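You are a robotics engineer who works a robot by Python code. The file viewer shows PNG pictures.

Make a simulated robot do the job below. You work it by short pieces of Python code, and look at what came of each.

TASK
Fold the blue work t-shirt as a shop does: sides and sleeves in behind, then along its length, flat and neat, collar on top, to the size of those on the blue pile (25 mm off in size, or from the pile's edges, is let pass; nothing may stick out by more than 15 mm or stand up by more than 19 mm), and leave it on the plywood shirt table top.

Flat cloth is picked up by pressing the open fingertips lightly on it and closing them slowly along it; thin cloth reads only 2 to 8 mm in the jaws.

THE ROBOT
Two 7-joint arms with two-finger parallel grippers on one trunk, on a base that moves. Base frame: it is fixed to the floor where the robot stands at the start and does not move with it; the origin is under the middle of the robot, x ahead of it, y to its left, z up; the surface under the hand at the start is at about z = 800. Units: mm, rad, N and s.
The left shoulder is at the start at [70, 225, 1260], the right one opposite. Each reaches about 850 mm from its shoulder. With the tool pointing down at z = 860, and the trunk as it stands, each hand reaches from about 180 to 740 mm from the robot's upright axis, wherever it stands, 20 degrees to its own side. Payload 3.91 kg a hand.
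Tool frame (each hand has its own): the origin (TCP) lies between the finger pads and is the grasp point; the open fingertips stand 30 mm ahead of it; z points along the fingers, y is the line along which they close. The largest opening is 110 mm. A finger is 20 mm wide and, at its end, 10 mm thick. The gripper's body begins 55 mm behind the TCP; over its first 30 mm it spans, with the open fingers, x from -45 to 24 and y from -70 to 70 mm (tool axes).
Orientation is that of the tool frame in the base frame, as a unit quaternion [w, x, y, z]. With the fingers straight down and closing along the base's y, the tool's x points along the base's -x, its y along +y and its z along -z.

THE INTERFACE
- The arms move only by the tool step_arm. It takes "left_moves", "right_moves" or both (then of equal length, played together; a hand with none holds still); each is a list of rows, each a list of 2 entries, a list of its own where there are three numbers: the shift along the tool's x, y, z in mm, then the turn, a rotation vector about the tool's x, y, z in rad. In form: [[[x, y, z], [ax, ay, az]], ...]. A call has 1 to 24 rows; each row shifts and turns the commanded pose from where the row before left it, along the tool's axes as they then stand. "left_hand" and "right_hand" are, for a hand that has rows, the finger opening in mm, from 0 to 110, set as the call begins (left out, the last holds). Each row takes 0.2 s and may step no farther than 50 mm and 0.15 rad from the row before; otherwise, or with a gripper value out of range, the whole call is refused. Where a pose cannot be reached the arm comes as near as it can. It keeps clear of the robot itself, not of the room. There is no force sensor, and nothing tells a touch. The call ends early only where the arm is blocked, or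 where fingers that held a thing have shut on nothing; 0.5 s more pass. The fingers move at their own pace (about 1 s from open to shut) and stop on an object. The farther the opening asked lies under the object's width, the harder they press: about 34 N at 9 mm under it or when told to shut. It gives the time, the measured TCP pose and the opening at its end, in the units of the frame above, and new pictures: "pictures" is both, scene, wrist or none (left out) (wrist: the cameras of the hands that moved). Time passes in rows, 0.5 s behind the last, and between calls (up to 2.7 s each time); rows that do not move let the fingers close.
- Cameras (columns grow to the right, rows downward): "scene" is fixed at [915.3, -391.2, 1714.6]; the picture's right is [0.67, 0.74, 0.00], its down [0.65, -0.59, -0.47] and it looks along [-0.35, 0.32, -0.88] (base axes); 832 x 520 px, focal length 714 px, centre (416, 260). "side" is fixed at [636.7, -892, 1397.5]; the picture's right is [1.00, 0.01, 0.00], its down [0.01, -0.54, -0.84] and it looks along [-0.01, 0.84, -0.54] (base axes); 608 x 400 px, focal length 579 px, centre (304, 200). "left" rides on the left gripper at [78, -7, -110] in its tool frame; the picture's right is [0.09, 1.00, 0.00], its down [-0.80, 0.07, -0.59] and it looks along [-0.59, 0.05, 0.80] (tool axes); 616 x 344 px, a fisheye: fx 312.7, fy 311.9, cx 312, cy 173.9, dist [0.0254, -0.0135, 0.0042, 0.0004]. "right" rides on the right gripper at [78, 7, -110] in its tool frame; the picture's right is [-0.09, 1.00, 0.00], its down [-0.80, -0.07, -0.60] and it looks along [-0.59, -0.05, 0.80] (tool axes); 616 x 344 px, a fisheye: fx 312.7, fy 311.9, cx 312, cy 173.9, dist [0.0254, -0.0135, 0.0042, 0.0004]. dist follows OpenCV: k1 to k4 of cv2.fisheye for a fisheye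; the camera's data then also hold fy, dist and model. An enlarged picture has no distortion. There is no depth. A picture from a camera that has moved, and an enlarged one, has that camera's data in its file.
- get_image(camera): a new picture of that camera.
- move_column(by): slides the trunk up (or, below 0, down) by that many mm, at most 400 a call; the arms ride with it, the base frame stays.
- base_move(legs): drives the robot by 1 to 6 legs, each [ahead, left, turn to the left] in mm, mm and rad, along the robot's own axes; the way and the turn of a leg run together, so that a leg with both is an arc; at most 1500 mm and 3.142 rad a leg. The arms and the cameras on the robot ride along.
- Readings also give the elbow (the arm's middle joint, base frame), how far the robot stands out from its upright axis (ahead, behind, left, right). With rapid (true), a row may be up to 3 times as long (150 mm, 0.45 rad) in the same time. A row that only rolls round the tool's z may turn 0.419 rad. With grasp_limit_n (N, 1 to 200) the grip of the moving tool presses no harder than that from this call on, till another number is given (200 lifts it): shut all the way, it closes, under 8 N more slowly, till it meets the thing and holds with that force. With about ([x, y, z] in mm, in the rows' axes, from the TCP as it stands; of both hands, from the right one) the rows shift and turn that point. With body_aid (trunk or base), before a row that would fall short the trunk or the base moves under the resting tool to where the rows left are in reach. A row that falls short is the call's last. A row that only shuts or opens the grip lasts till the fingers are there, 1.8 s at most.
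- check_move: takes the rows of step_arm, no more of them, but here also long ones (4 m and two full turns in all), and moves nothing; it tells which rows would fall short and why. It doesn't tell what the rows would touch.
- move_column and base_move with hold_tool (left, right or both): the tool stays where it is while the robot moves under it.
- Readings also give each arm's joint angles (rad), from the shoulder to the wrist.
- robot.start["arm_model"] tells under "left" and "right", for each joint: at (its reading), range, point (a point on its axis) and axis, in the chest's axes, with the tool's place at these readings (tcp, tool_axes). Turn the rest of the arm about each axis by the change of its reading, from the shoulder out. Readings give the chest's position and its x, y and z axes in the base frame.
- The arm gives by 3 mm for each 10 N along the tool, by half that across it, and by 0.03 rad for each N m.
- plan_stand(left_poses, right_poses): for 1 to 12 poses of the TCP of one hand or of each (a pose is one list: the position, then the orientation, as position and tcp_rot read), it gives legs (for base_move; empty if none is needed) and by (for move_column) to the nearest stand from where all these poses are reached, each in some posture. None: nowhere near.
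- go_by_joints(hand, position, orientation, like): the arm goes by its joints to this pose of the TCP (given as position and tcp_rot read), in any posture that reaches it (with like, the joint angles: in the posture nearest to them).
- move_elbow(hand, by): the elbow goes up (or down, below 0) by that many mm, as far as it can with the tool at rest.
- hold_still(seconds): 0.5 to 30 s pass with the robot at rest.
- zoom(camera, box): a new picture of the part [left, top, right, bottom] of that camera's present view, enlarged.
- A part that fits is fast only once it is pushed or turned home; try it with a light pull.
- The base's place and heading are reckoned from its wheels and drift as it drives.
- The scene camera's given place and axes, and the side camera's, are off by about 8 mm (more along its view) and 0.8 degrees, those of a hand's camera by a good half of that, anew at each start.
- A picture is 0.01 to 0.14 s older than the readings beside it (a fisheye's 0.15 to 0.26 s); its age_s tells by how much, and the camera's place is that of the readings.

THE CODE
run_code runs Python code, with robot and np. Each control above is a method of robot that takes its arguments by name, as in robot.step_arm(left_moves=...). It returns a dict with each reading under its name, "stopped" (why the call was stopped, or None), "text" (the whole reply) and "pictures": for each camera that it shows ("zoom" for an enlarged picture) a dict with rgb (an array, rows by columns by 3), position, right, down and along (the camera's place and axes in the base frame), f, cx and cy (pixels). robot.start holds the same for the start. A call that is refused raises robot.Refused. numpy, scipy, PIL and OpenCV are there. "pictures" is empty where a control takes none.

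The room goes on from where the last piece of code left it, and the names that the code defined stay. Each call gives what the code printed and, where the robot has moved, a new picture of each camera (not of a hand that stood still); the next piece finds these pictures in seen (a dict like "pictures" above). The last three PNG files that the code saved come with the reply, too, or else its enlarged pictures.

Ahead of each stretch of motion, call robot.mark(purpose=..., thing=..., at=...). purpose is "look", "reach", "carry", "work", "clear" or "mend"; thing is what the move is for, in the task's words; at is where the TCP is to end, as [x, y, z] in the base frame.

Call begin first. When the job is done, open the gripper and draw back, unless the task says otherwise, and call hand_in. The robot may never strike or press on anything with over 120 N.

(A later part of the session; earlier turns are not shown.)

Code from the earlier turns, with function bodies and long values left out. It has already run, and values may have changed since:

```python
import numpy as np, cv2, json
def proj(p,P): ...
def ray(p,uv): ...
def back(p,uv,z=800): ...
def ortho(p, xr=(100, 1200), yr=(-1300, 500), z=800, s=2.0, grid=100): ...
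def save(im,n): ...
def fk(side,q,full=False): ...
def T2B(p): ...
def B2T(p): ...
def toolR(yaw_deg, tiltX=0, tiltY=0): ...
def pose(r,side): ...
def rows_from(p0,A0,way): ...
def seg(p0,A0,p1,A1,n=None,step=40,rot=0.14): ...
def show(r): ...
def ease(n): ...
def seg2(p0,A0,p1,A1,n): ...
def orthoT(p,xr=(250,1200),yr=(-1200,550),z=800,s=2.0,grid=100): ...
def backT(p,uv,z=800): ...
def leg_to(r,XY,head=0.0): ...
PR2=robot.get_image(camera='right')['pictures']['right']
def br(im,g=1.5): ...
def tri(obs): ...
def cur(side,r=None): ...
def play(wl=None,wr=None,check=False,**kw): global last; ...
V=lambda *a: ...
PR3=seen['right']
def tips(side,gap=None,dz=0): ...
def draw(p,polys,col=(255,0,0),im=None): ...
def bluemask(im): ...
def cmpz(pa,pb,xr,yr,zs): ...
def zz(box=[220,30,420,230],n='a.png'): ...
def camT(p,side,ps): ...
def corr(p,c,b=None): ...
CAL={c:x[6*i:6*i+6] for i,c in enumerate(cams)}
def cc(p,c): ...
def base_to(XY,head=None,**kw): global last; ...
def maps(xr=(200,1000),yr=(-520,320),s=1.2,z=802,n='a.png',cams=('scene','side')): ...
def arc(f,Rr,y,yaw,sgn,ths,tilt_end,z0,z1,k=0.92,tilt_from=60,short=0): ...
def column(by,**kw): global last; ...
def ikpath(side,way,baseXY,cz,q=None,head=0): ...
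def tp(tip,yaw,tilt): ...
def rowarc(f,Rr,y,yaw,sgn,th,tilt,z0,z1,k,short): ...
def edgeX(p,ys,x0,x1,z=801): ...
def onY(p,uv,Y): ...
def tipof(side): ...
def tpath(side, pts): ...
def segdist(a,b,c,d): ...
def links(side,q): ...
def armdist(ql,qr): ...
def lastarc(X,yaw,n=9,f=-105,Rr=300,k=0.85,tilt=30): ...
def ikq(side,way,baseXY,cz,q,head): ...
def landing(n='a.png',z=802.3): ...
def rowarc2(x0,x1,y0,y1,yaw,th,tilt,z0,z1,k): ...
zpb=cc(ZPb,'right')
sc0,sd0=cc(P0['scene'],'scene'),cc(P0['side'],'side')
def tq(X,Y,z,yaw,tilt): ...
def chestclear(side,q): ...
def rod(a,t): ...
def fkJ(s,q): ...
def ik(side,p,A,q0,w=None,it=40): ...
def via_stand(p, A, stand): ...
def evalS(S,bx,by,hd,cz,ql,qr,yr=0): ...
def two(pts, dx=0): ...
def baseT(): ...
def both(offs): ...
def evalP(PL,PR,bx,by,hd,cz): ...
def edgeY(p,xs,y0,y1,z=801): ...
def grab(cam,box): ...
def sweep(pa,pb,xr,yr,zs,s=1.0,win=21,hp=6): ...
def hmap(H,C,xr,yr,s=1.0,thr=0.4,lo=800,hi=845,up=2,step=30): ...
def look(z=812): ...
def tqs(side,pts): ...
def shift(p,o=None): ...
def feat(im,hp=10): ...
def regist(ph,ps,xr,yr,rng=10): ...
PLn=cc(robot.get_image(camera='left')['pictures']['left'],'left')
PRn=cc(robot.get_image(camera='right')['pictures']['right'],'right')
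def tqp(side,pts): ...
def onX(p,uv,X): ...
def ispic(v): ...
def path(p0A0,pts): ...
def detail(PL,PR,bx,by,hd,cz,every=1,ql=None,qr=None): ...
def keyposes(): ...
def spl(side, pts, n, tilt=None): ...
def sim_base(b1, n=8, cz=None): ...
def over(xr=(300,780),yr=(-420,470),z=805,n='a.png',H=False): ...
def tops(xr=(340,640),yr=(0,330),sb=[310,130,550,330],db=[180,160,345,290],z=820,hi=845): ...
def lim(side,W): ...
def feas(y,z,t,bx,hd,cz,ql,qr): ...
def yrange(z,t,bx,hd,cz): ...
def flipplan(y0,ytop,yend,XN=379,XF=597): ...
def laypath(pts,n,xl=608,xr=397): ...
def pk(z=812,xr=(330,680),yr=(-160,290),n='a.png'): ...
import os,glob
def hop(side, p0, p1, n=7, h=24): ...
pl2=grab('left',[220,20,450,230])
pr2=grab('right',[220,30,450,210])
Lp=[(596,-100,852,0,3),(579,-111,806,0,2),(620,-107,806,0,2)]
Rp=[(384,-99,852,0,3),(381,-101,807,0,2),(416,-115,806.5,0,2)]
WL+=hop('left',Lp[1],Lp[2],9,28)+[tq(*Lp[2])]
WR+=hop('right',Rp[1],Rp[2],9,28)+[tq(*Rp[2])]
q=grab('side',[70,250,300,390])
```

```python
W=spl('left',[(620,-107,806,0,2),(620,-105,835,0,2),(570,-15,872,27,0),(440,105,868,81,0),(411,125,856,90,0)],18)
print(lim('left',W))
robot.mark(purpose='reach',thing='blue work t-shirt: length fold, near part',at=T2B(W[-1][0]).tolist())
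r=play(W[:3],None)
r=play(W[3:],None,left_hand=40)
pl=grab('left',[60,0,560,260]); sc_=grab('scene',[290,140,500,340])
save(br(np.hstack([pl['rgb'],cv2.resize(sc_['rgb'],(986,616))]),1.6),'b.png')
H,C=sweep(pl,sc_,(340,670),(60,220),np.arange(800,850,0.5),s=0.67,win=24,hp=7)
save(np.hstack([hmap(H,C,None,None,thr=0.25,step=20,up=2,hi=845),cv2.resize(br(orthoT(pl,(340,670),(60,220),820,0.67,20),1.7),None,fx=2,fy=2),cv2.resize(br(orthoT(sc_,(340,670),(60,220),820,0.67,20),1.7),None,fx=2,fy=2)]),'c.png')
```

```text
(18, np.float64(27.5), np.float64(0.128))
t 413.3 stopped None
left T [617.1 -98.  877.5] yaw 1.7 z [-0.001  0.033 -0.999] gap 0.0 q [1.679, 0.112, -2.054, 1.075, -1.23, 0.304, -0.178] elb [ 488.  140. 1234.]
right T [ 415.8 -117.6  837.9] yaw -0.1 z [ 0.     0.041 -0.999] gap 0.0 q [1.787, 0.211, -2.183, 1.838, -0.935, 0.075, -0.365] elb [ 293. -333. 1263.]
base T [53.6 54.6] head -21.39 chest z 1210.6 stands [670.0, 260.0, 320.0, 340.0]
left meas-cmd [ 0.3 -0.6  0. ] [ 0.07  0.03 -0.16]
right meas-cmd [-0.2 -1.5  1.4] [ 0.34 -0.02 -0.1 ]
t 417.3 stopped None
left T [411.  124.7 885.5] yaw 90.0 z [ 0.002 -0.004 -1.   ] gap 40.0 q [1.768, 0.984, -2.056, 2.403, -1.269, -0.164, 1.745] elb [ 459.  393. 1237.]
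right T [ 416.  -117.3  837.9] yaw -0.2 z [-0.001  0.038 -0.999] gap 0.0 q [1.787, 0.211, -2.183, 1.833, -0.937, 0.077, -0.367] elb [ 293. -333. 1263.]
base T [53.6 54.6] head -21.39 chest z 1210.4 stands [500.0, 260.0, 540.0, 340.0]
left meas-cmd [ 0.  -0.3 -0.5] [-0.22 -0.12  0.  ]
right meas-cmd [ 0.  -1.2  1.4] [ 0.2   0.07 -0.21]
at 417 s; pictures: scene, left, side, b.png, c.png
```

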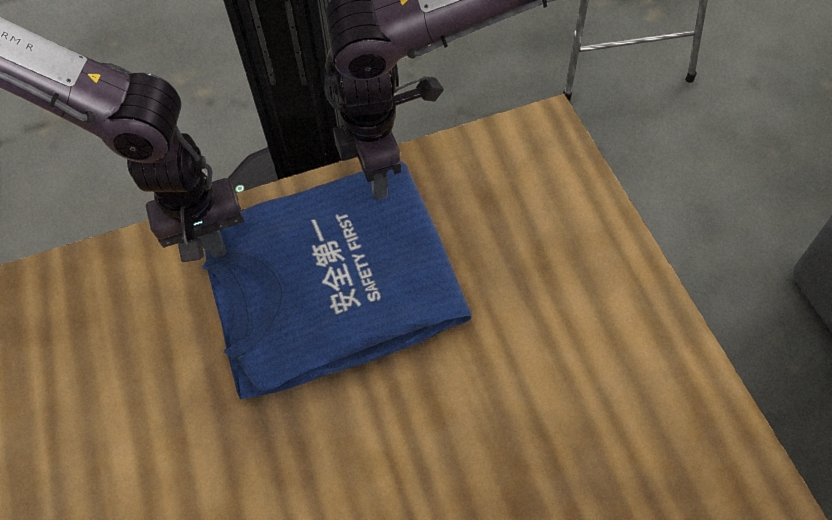

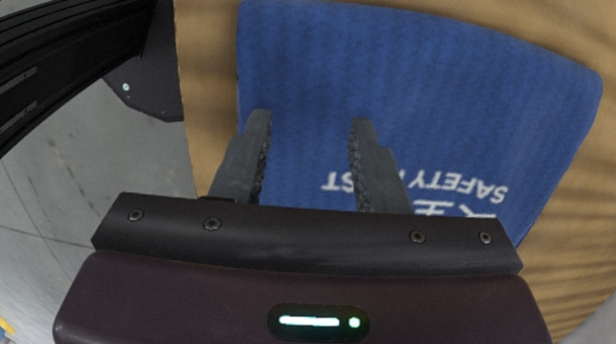

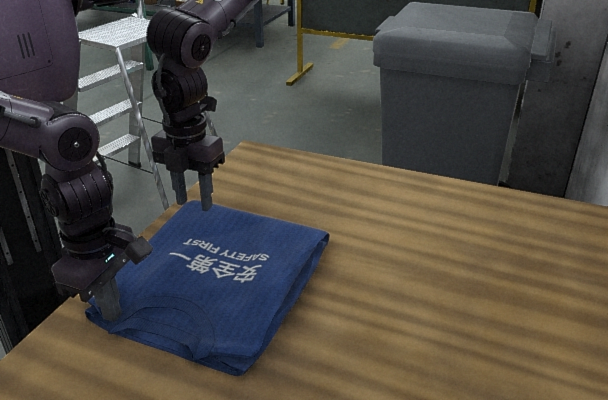

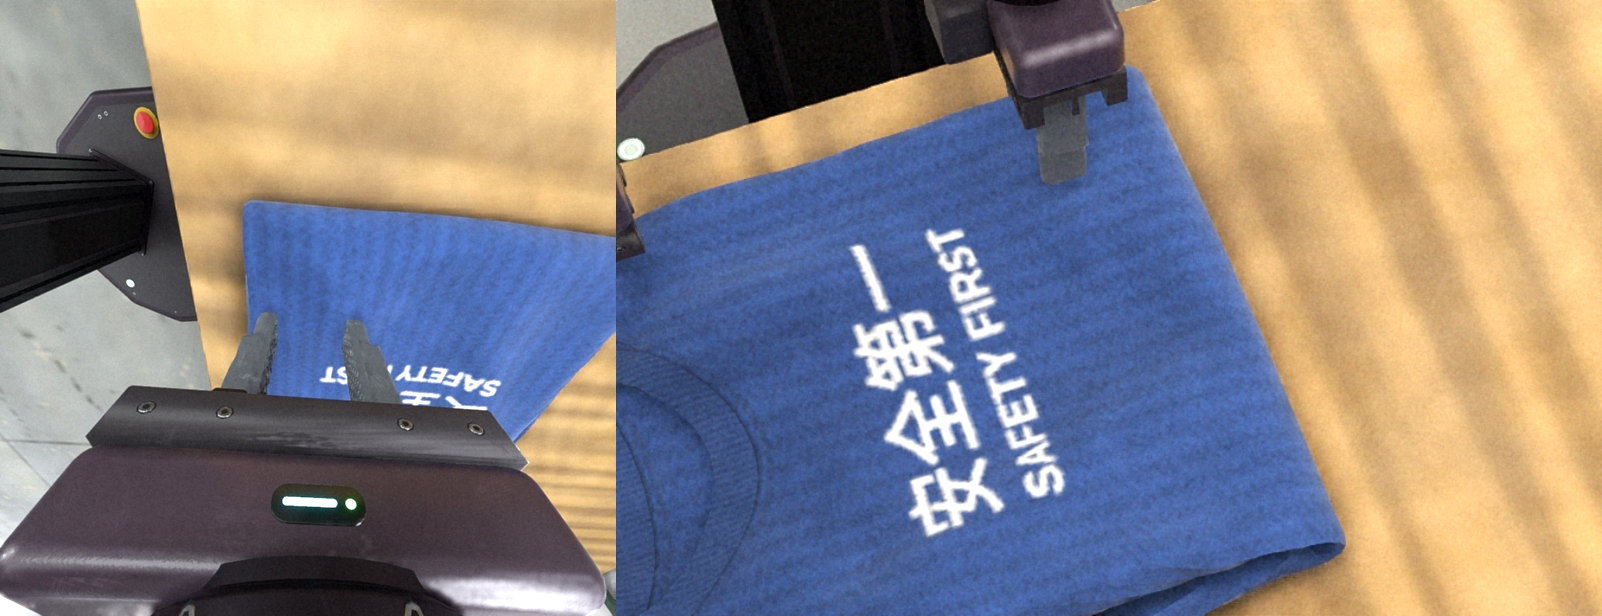

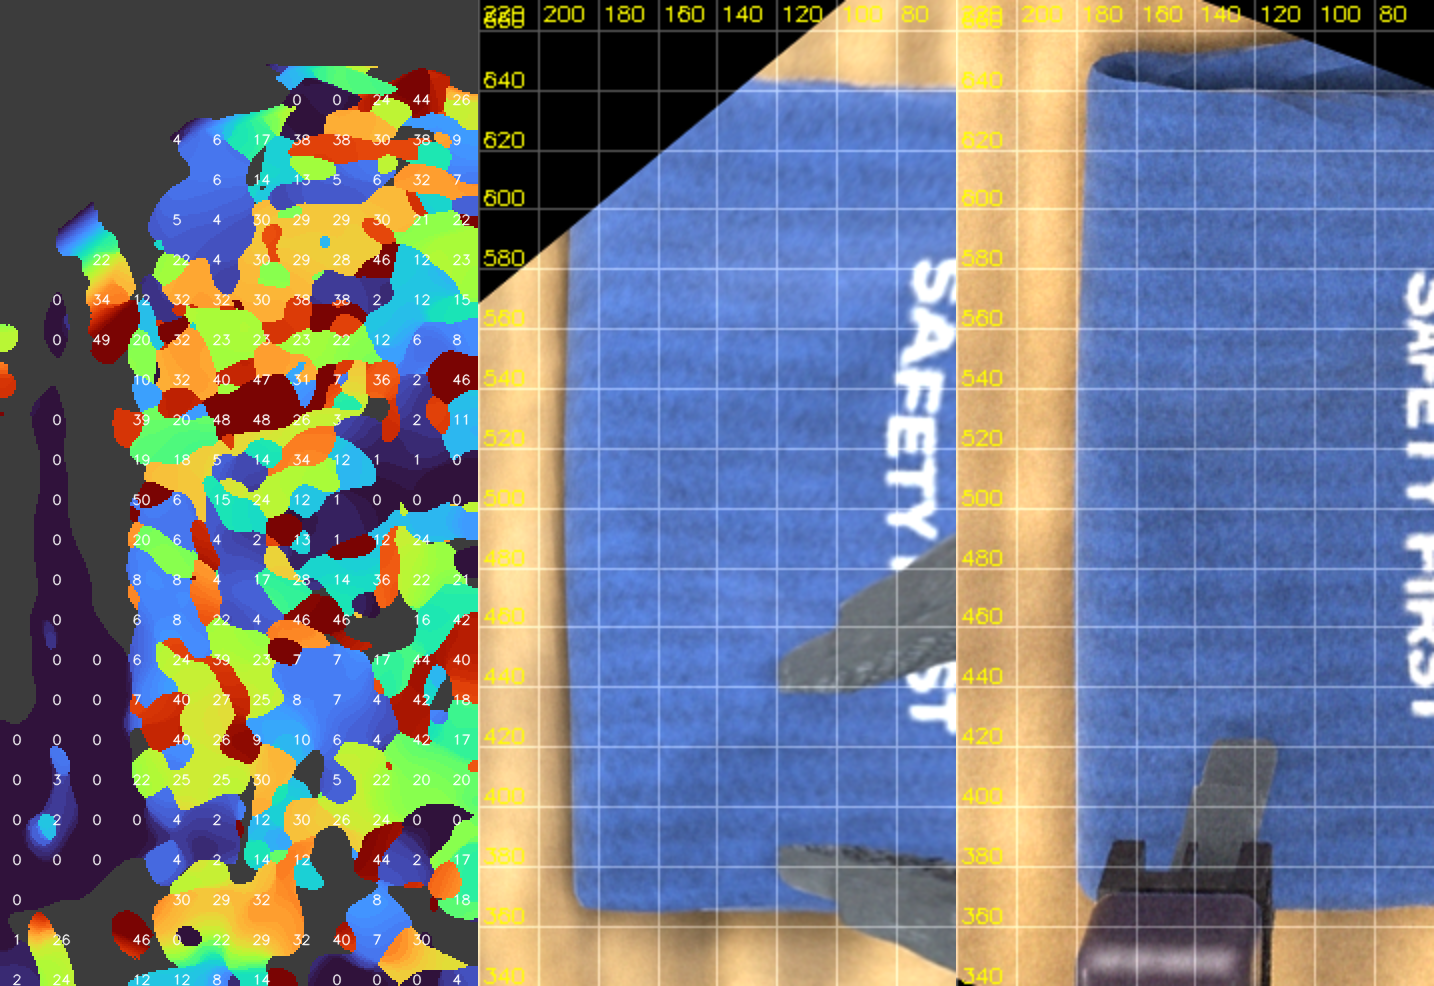

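```python
def hm(xr=(345,675),yr=(-175,215),n='c.png'):
    Hs=[]
    a=grab('scene',[190,150,490,410]); b=grab('side',[75,185,345,385])
    H,C=sweep(a,b,xr,yr,np.arange(800,846,0.5),s=0.8,win=24,hp=7)
    save(np.hstack([hmap(H,C,xr,yr,thr=0.3,step=20,up=2,hi=845),cv2.resize(br(orthoT(a,xr,yr,815,0.8,25),1.7),None,fx=2,fy=2)]),n); return a,b,H,C
a,b,H,C=hm()
```

```text
at 417 s; pictures: c.png
```

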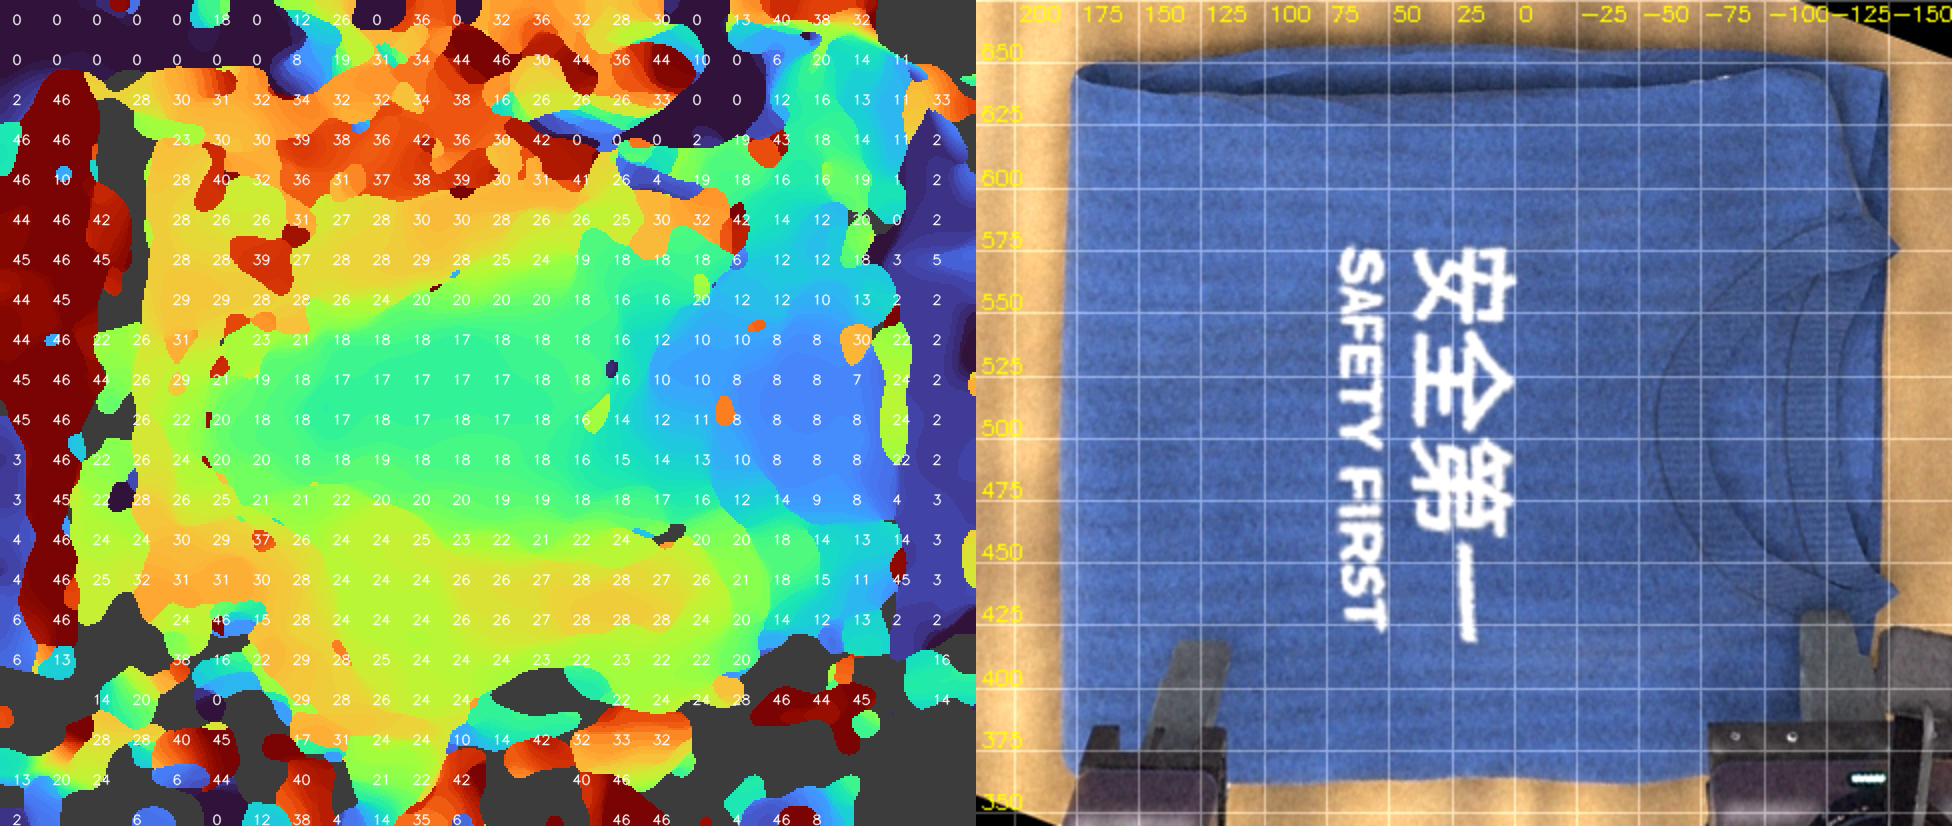

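```python
z1=grab('side',[255,220,345,310]); z2=grab('side',[215,290,305,380])
save(br(np.hstack([cv2.resize(z1['rgb'],None,fx=1.5,fy=1.5),cv2.resize(z2['rgb'],None,fx=1.5,fy=1.5)]),1.9),'a.png')
s1=grab('scene',[345,295,485,380]); s2=grab('scene',[225,330,365,415])
save(br(np.hstack([s2['rgb'],s1['rgb']]),1.9),'b.png')
l1=grab('left',[200,0,330,130]); r1=grab('right',[0,130,300,280])
save(br(np.hstack([l1['rgb'],r1['rgb']]),1.6),'c.png')
```

```text
at 417 s; pictures: a.png, b.png, c.png
```

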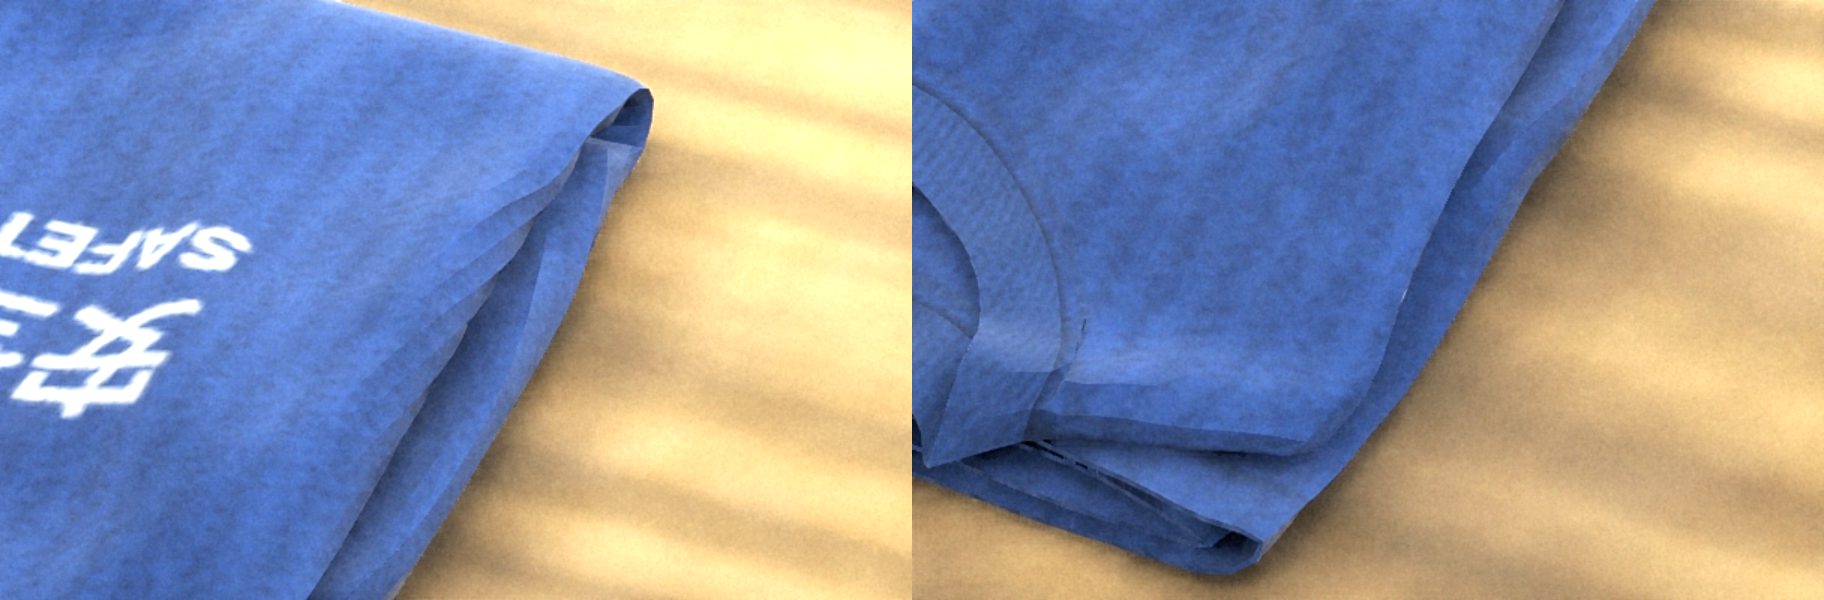

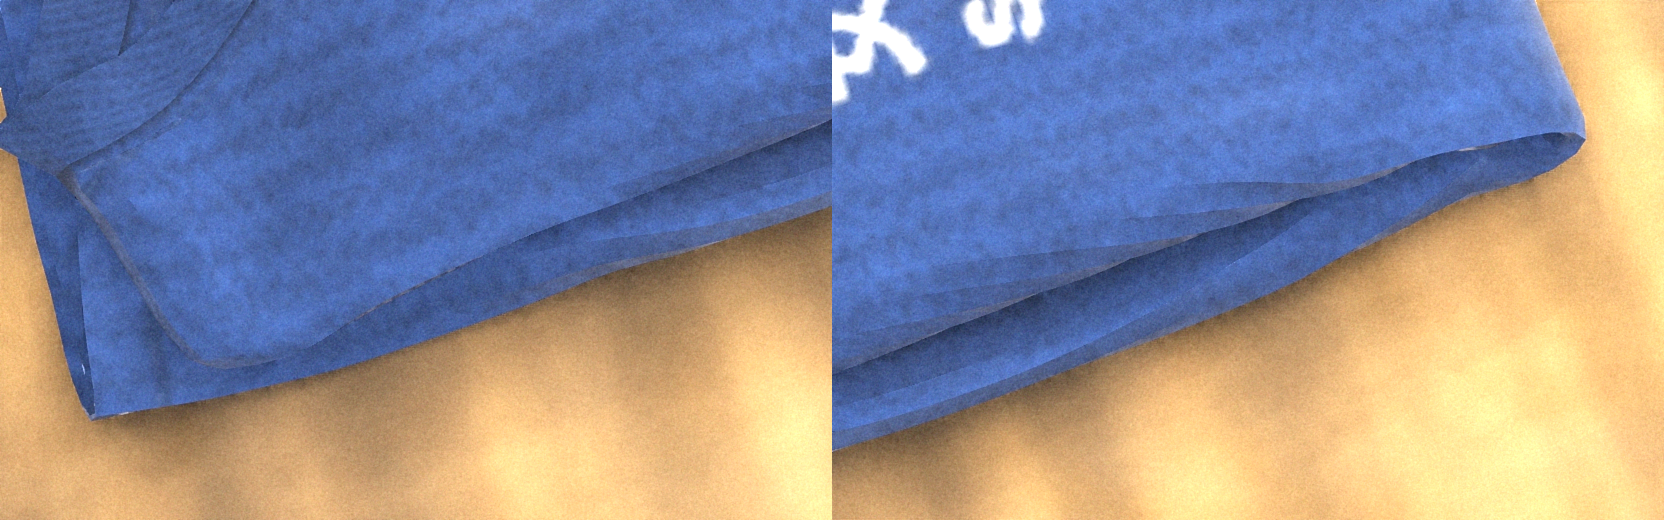

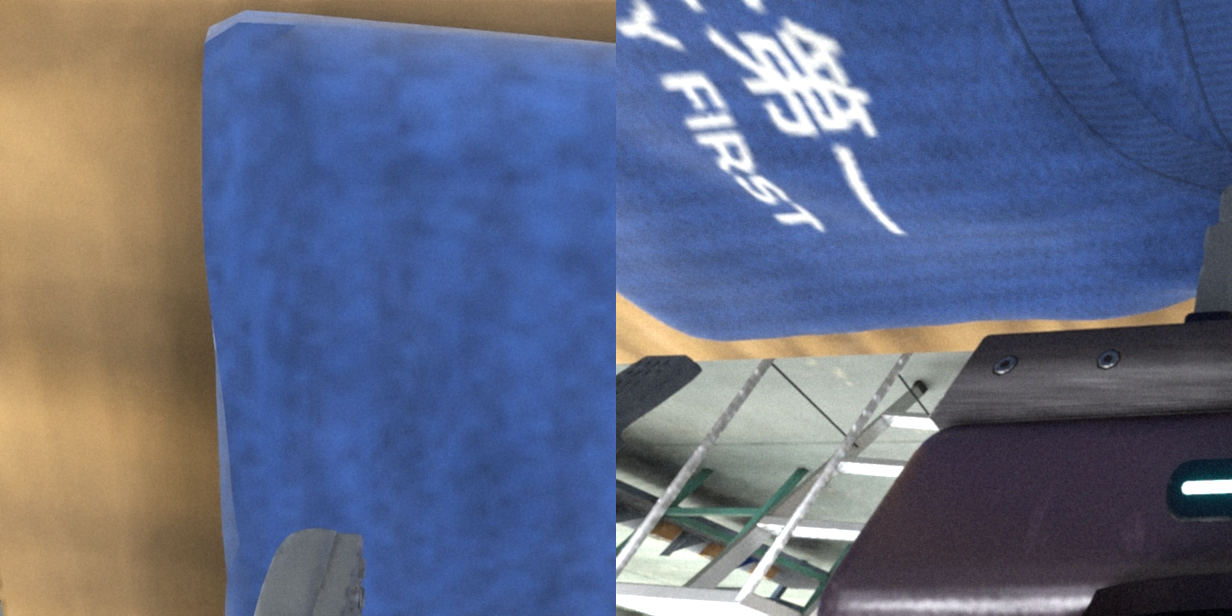

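```python
pr3=cc(PR3,'right'); pr2_=cc(PR2,'right')
save(np.hstack([br(orthoT(pr3,(430,760),(-520,-380),802,0.5,20),1.5),br(orthoT(zpb if False else pr2_,(430,1000),(-560,-300),802,0.8636,20),1.5)[:660],br(orthoT(sc0,(430,760),(-520,-380),802,0.5,20),1.5),br(orthoT(sd0,(430,760),(-520,-380),802,0.5,20),1.5)]),'a.png')
save(br(np.hstack([cv2.resize(PRn['rgb'],None,fx=1.5,fy=1.5),cv2.resize(PLn['rgb'],None,fx=1.5,fy=1.5)]),1.4),'b.png')
print(CAL)
print(open('printed.txt').read()[-300:]); print(os.listdir('pics')[:20],len(os.listdir('pics')))
```

```text
{'left': array([ 7.66837407e-01,  3.44813881e+00, -1.41219879e+00,  9.36391811e-03,
        4.68154509e-04, -4.41886604e-03]), 'right': array([-6.61097011e-01, -4.09517859e+00, -6.57783902e+00,  1.31829879e-02,
       -2.41974547e-03,  1.24641735e-03]), 'scene': array([-6.00723126e-01,  1.66102685e+00,  3.75013158e+00,  3.58107730e-03,
       -5.54626071e-03,  1.37990597e-03]), 'side': array([-4.63520782e+00,  2.80367724e+00,  5.50404323e+00,  1.04142680e-02,
       -1.90183853e-05,  9.95281799e-03])}

['669_zoom.json', '147_right.json', '136_right.png', '645_scene.json', '001_scene.png', '408_zoom.png', '122_zoom.png', '366_zoom.png', '458_zoom.json', '124_side.json', '681_zoom.json', '178_left.png', '404_zoom.png', '482_zoom.json', '558_scene.png', '705_zoom.png', '573_right.png', '477_zoom.json', '714_right.json', '345_side.png'] 1864
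at 417 s; pictures: a.png, b.png
```

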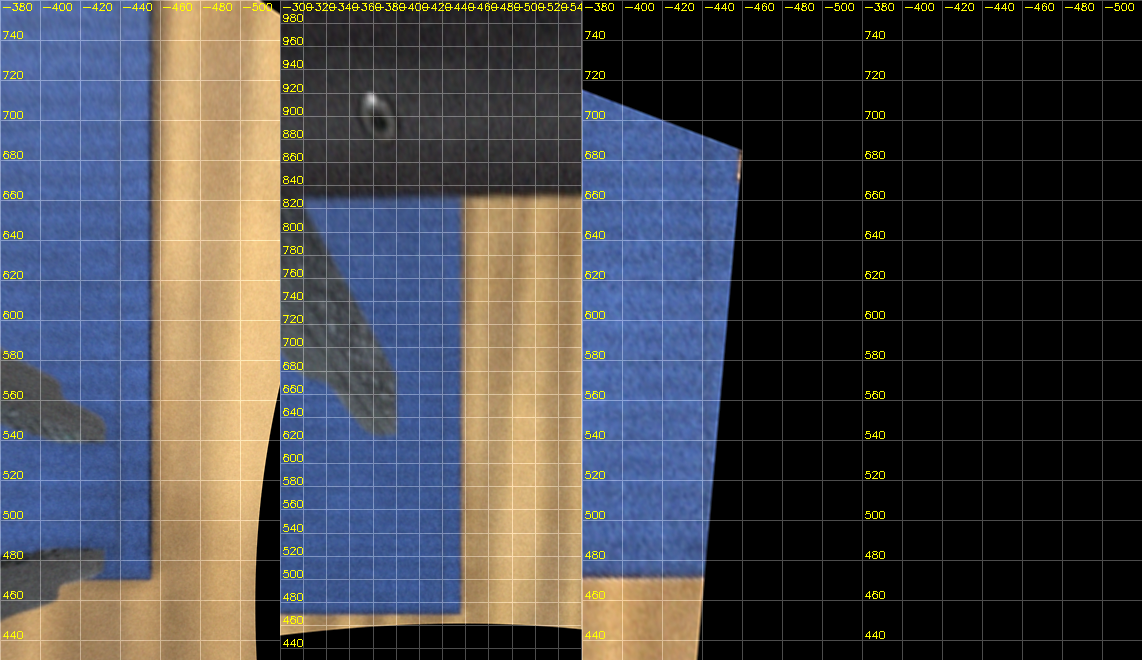

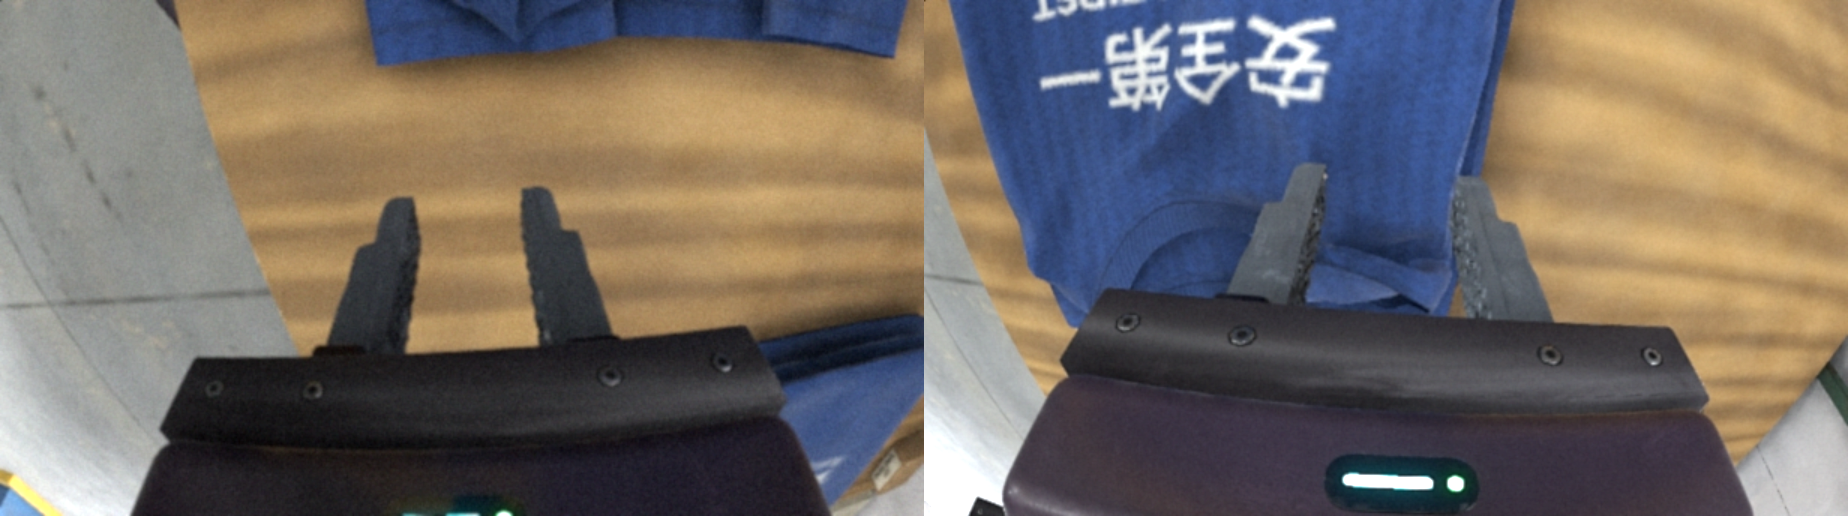

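```python
import json
from PIL import Image
fs=sorted(glob.glob('pics/*_scene.png'),key=lambda f:int(os.path.basename(f).split('_')[0]))
print(len(fs)); print(open(fs[50].replace('.png','.json')).read()[:400] if os.path.exists(fs[50].replace('.png','.json')) else None)
sel=fs[::max(1,len(fs)//40)]
tiles=[]
for f in sel:
    p_=dict(sc0); p_['rgb']=np.array(Image.open(f).convert('RGB'))
    if p_['rgb'].shape!=sc0['rgb'].shape: continue
    im=br(orthoT(p_,(320,900),(-480,460),805,3.0,100),1.5).copy(); cv2.putText(im,os.path.basename(f)[:3],(5,185),0,0.7,(255,255,255),2); tiles.append(im)
while len(tiles)%6: tiles.append(tiles[0]*0)
save(np.vstack([np.hstack(tiles[i:i+6]) for i in range(0,len(tiles),6)]),'a.png')
```

```text
163
{"position": [915.2, -391.2, 1714.6], "right": [0.671, 0.7415, 0.0], "down": [0.6525, -0.5904, -0.475], "along": [-0.3522, 0.3187, -0.88], "f": 714.3, "cx": 416.0, "cy": 260.0, "age_s": 0.02}
at 417 s; pictures: a.png
```

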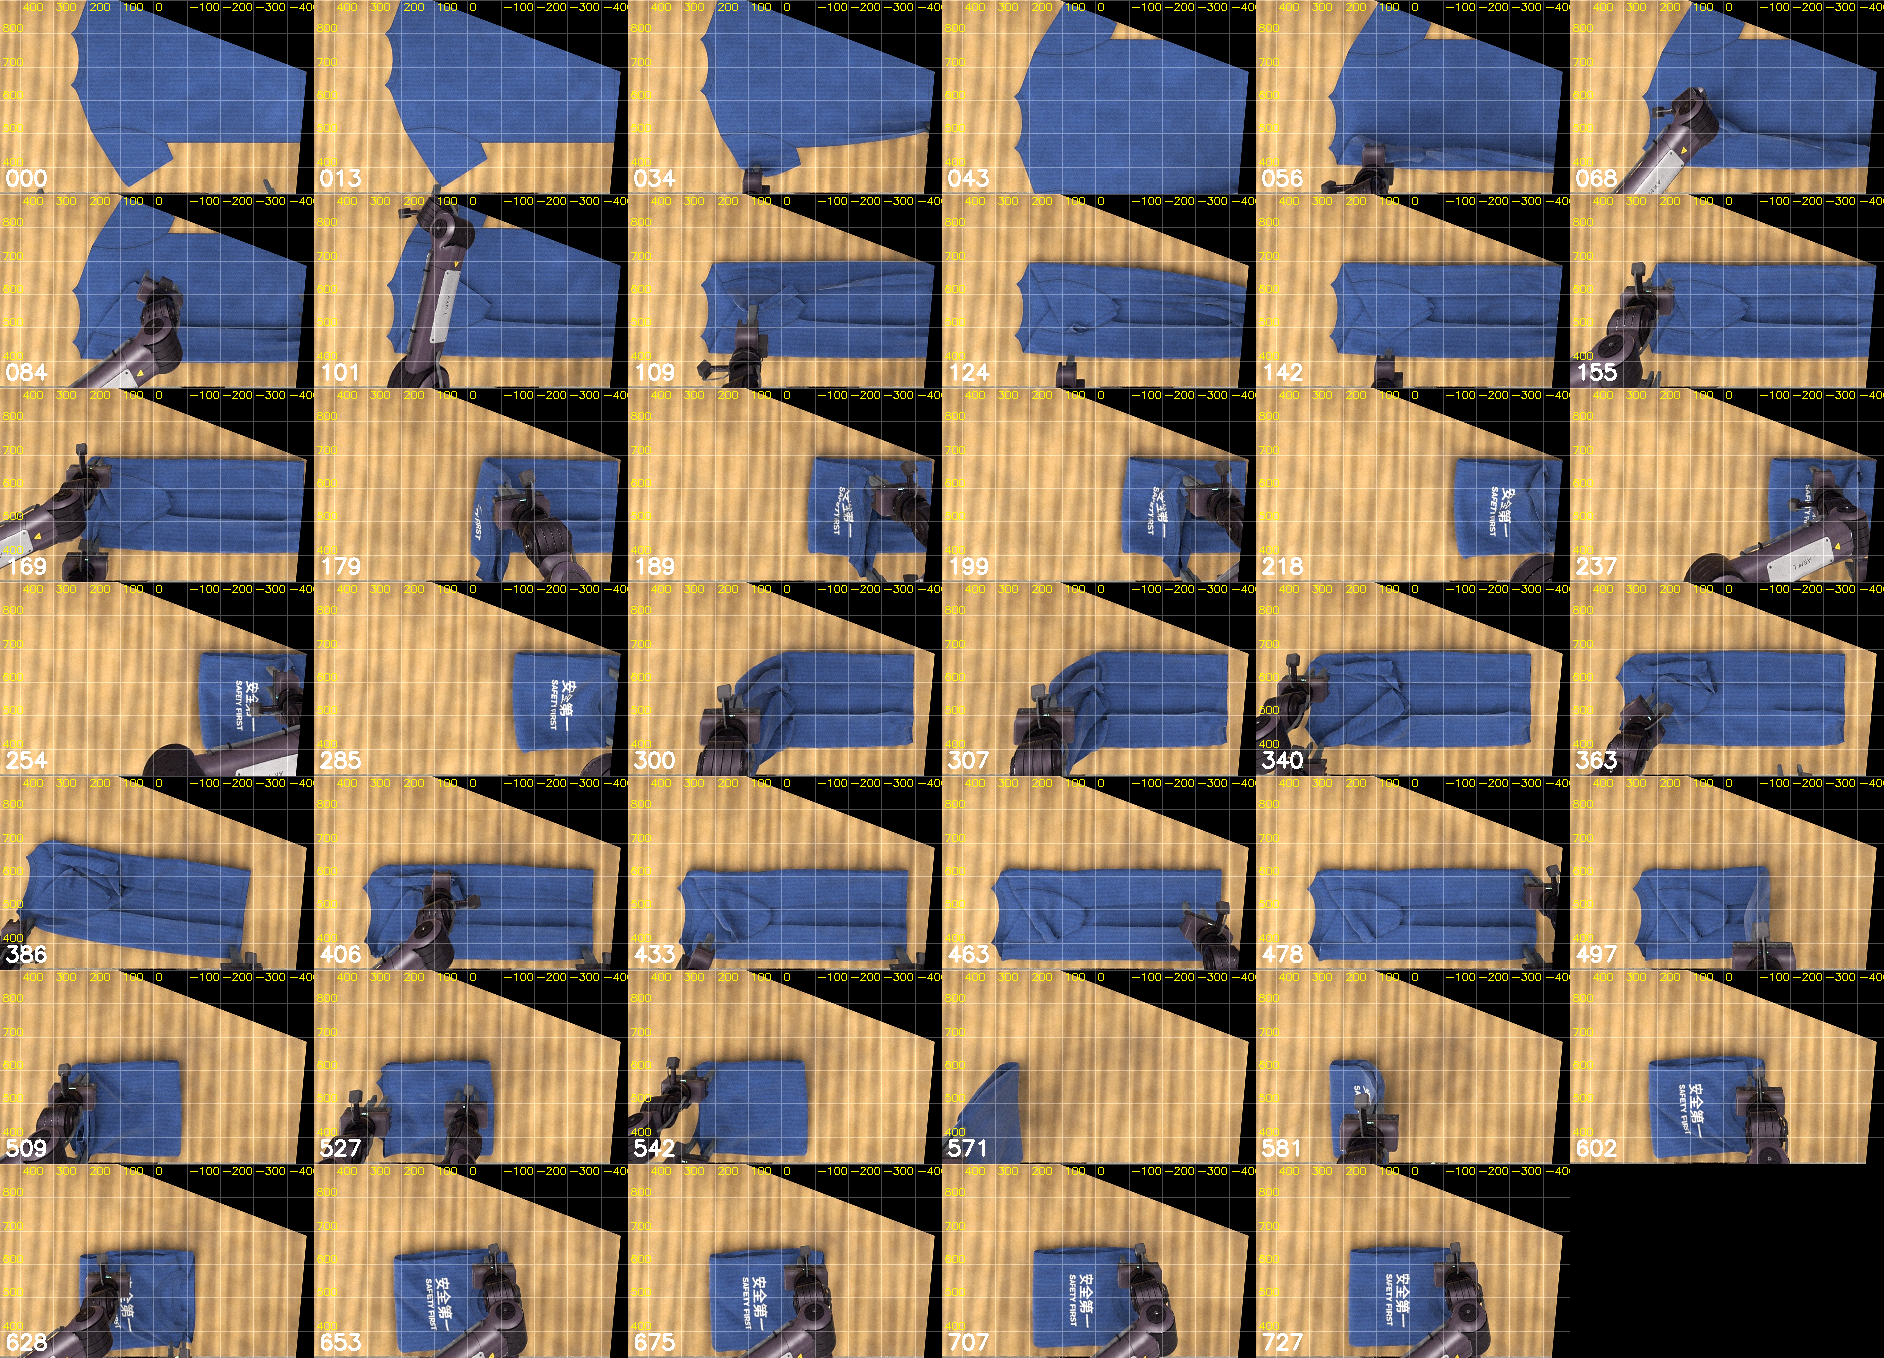

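```python
def ldsc(k):
    p_=dict(sc0); p_['rgb']=np.array(Image.open(f'pics/{k:03d}_scene.png').convert('RGB')); return p_
ids=[int(os.path.basename(f)[:3]) for f in fs]; print([i for i in ids if 425<i<545])
save(np.vstack([br(orthoT(ldsc(k),(330,660),(-420,360),804,0.55,20),1.5) for k in (433,463)]),'a.png')
save(np.hstack([br(orthoT(ldsc(k),(330,660),(-120,340),808,0.55,20),1.5) for k in (527,542)]),'b.png')
```

```text
[433, 446, 455, 461, 463, 464, 467, 473, 478, 483, 487, 491, 497, 500, 501, 503, 509, 512, 519, 521, 527, 529, 531, 537, 542]
at 417 s; pictures: a.png, b.png
```

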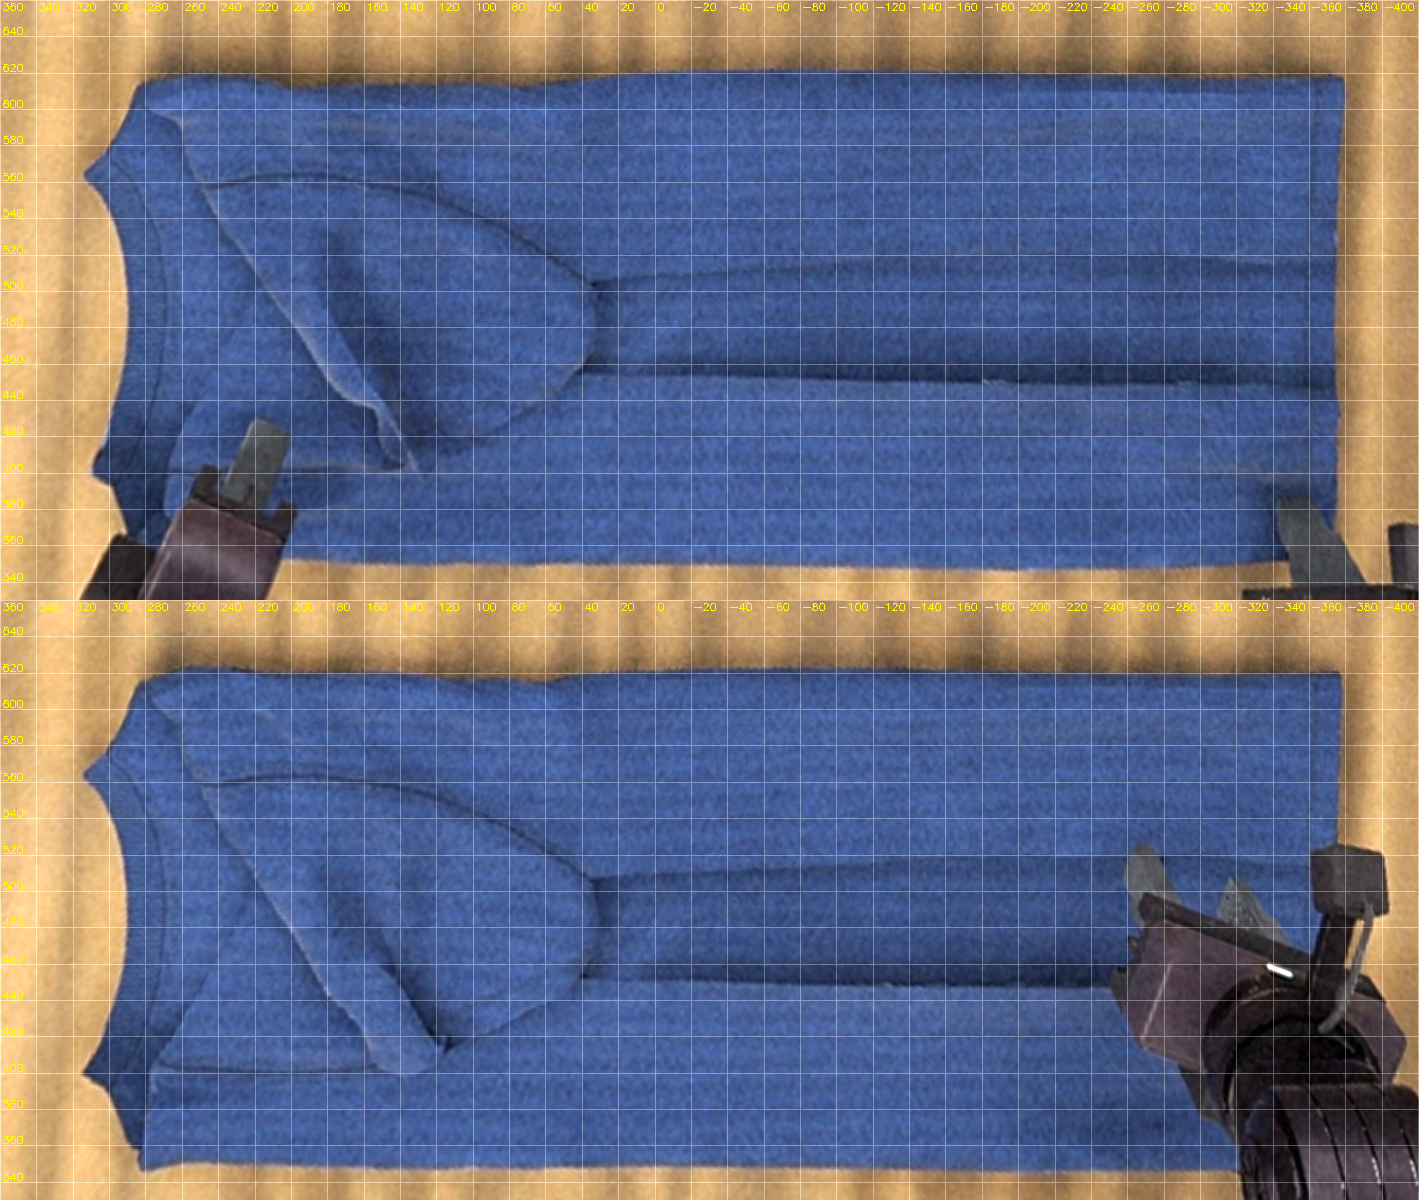

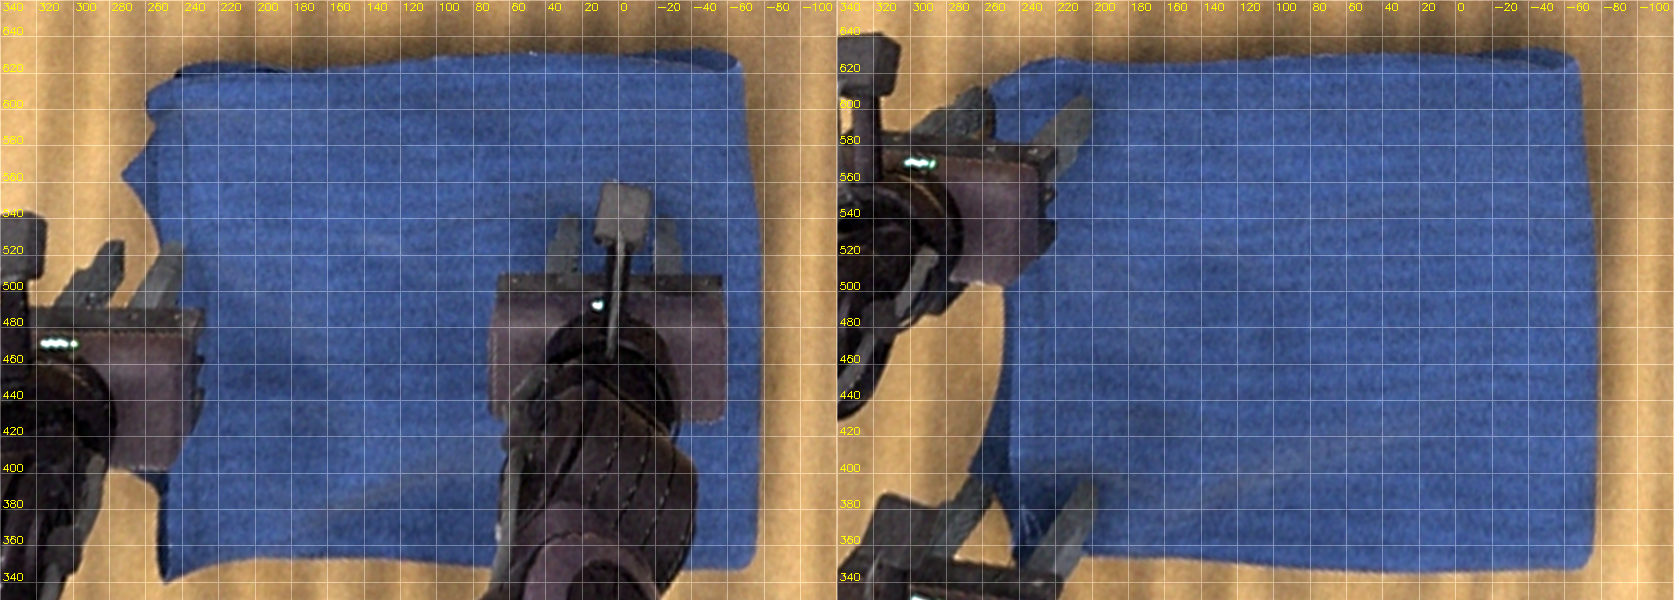

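```python
WL=spl('left',[(411,125,856,90,0),(411,148,836,90,0),(411,153,818,90,0),(411,154,806.3,90,0)],7)+[tq(411,154+16*s,806.3,90,0) for s in ease(6)]
WR=[tq(416,-115,806.5-1.5*min(1,(i+1)/4),0,2) for i in range(len(WL))]
print(lim('left',WL)); play(WL,WR,check=True)
robot.mark(purpose='work',thing='blue work t-shirt: flatten and ease out the length fold',at=T2B(WL[-1][0]).tolist())
r=play(WL,WR)
a,b=pk(812,yr=(-175,240))
l1=grab('left',[150,0,480,200]); r1=grab('right',[100,0,450,220])
save(br(np.hstack([l1['rgb'],r1['rgb']]),1.6),'c.png')
```

```text
(13, np.float64(10.6), np.float64(0.0))
every row is in reach
t 420.2 stopped None
left T [411.5 165.2 839.2] yaw 89.8 z [ 0.003 -0.009 -1.   ] gap 39.8 q [1.656, 1.154, -2.152, 2.358, -1.164, -0.326, 1.501] elb [ 430.  434. 1211.]
right T [ 416.  -117.1  837.4] yaw -0.1 z [ 0.     0.043 -0.999] gap 0.0 q [1.784, 0.211, -2.183, 1.831, -0.932, 0.077, -0.37] elb [ 293. -333. 1262.]
base T [53.6 54.6] head -21.39 chest z 1210.5 stands [500.0, 260.0, 560.0, 340.0]
left meas-cmd [ 0.5 -4.8  2.9] [-0.54 -0.18 -0.16]
right meas-cmd [-0.  -1.   2.4] [ 0.45 -0.   -0.1 ]
at 422 s; pictures: scene, left, side, a.png, c.png
```

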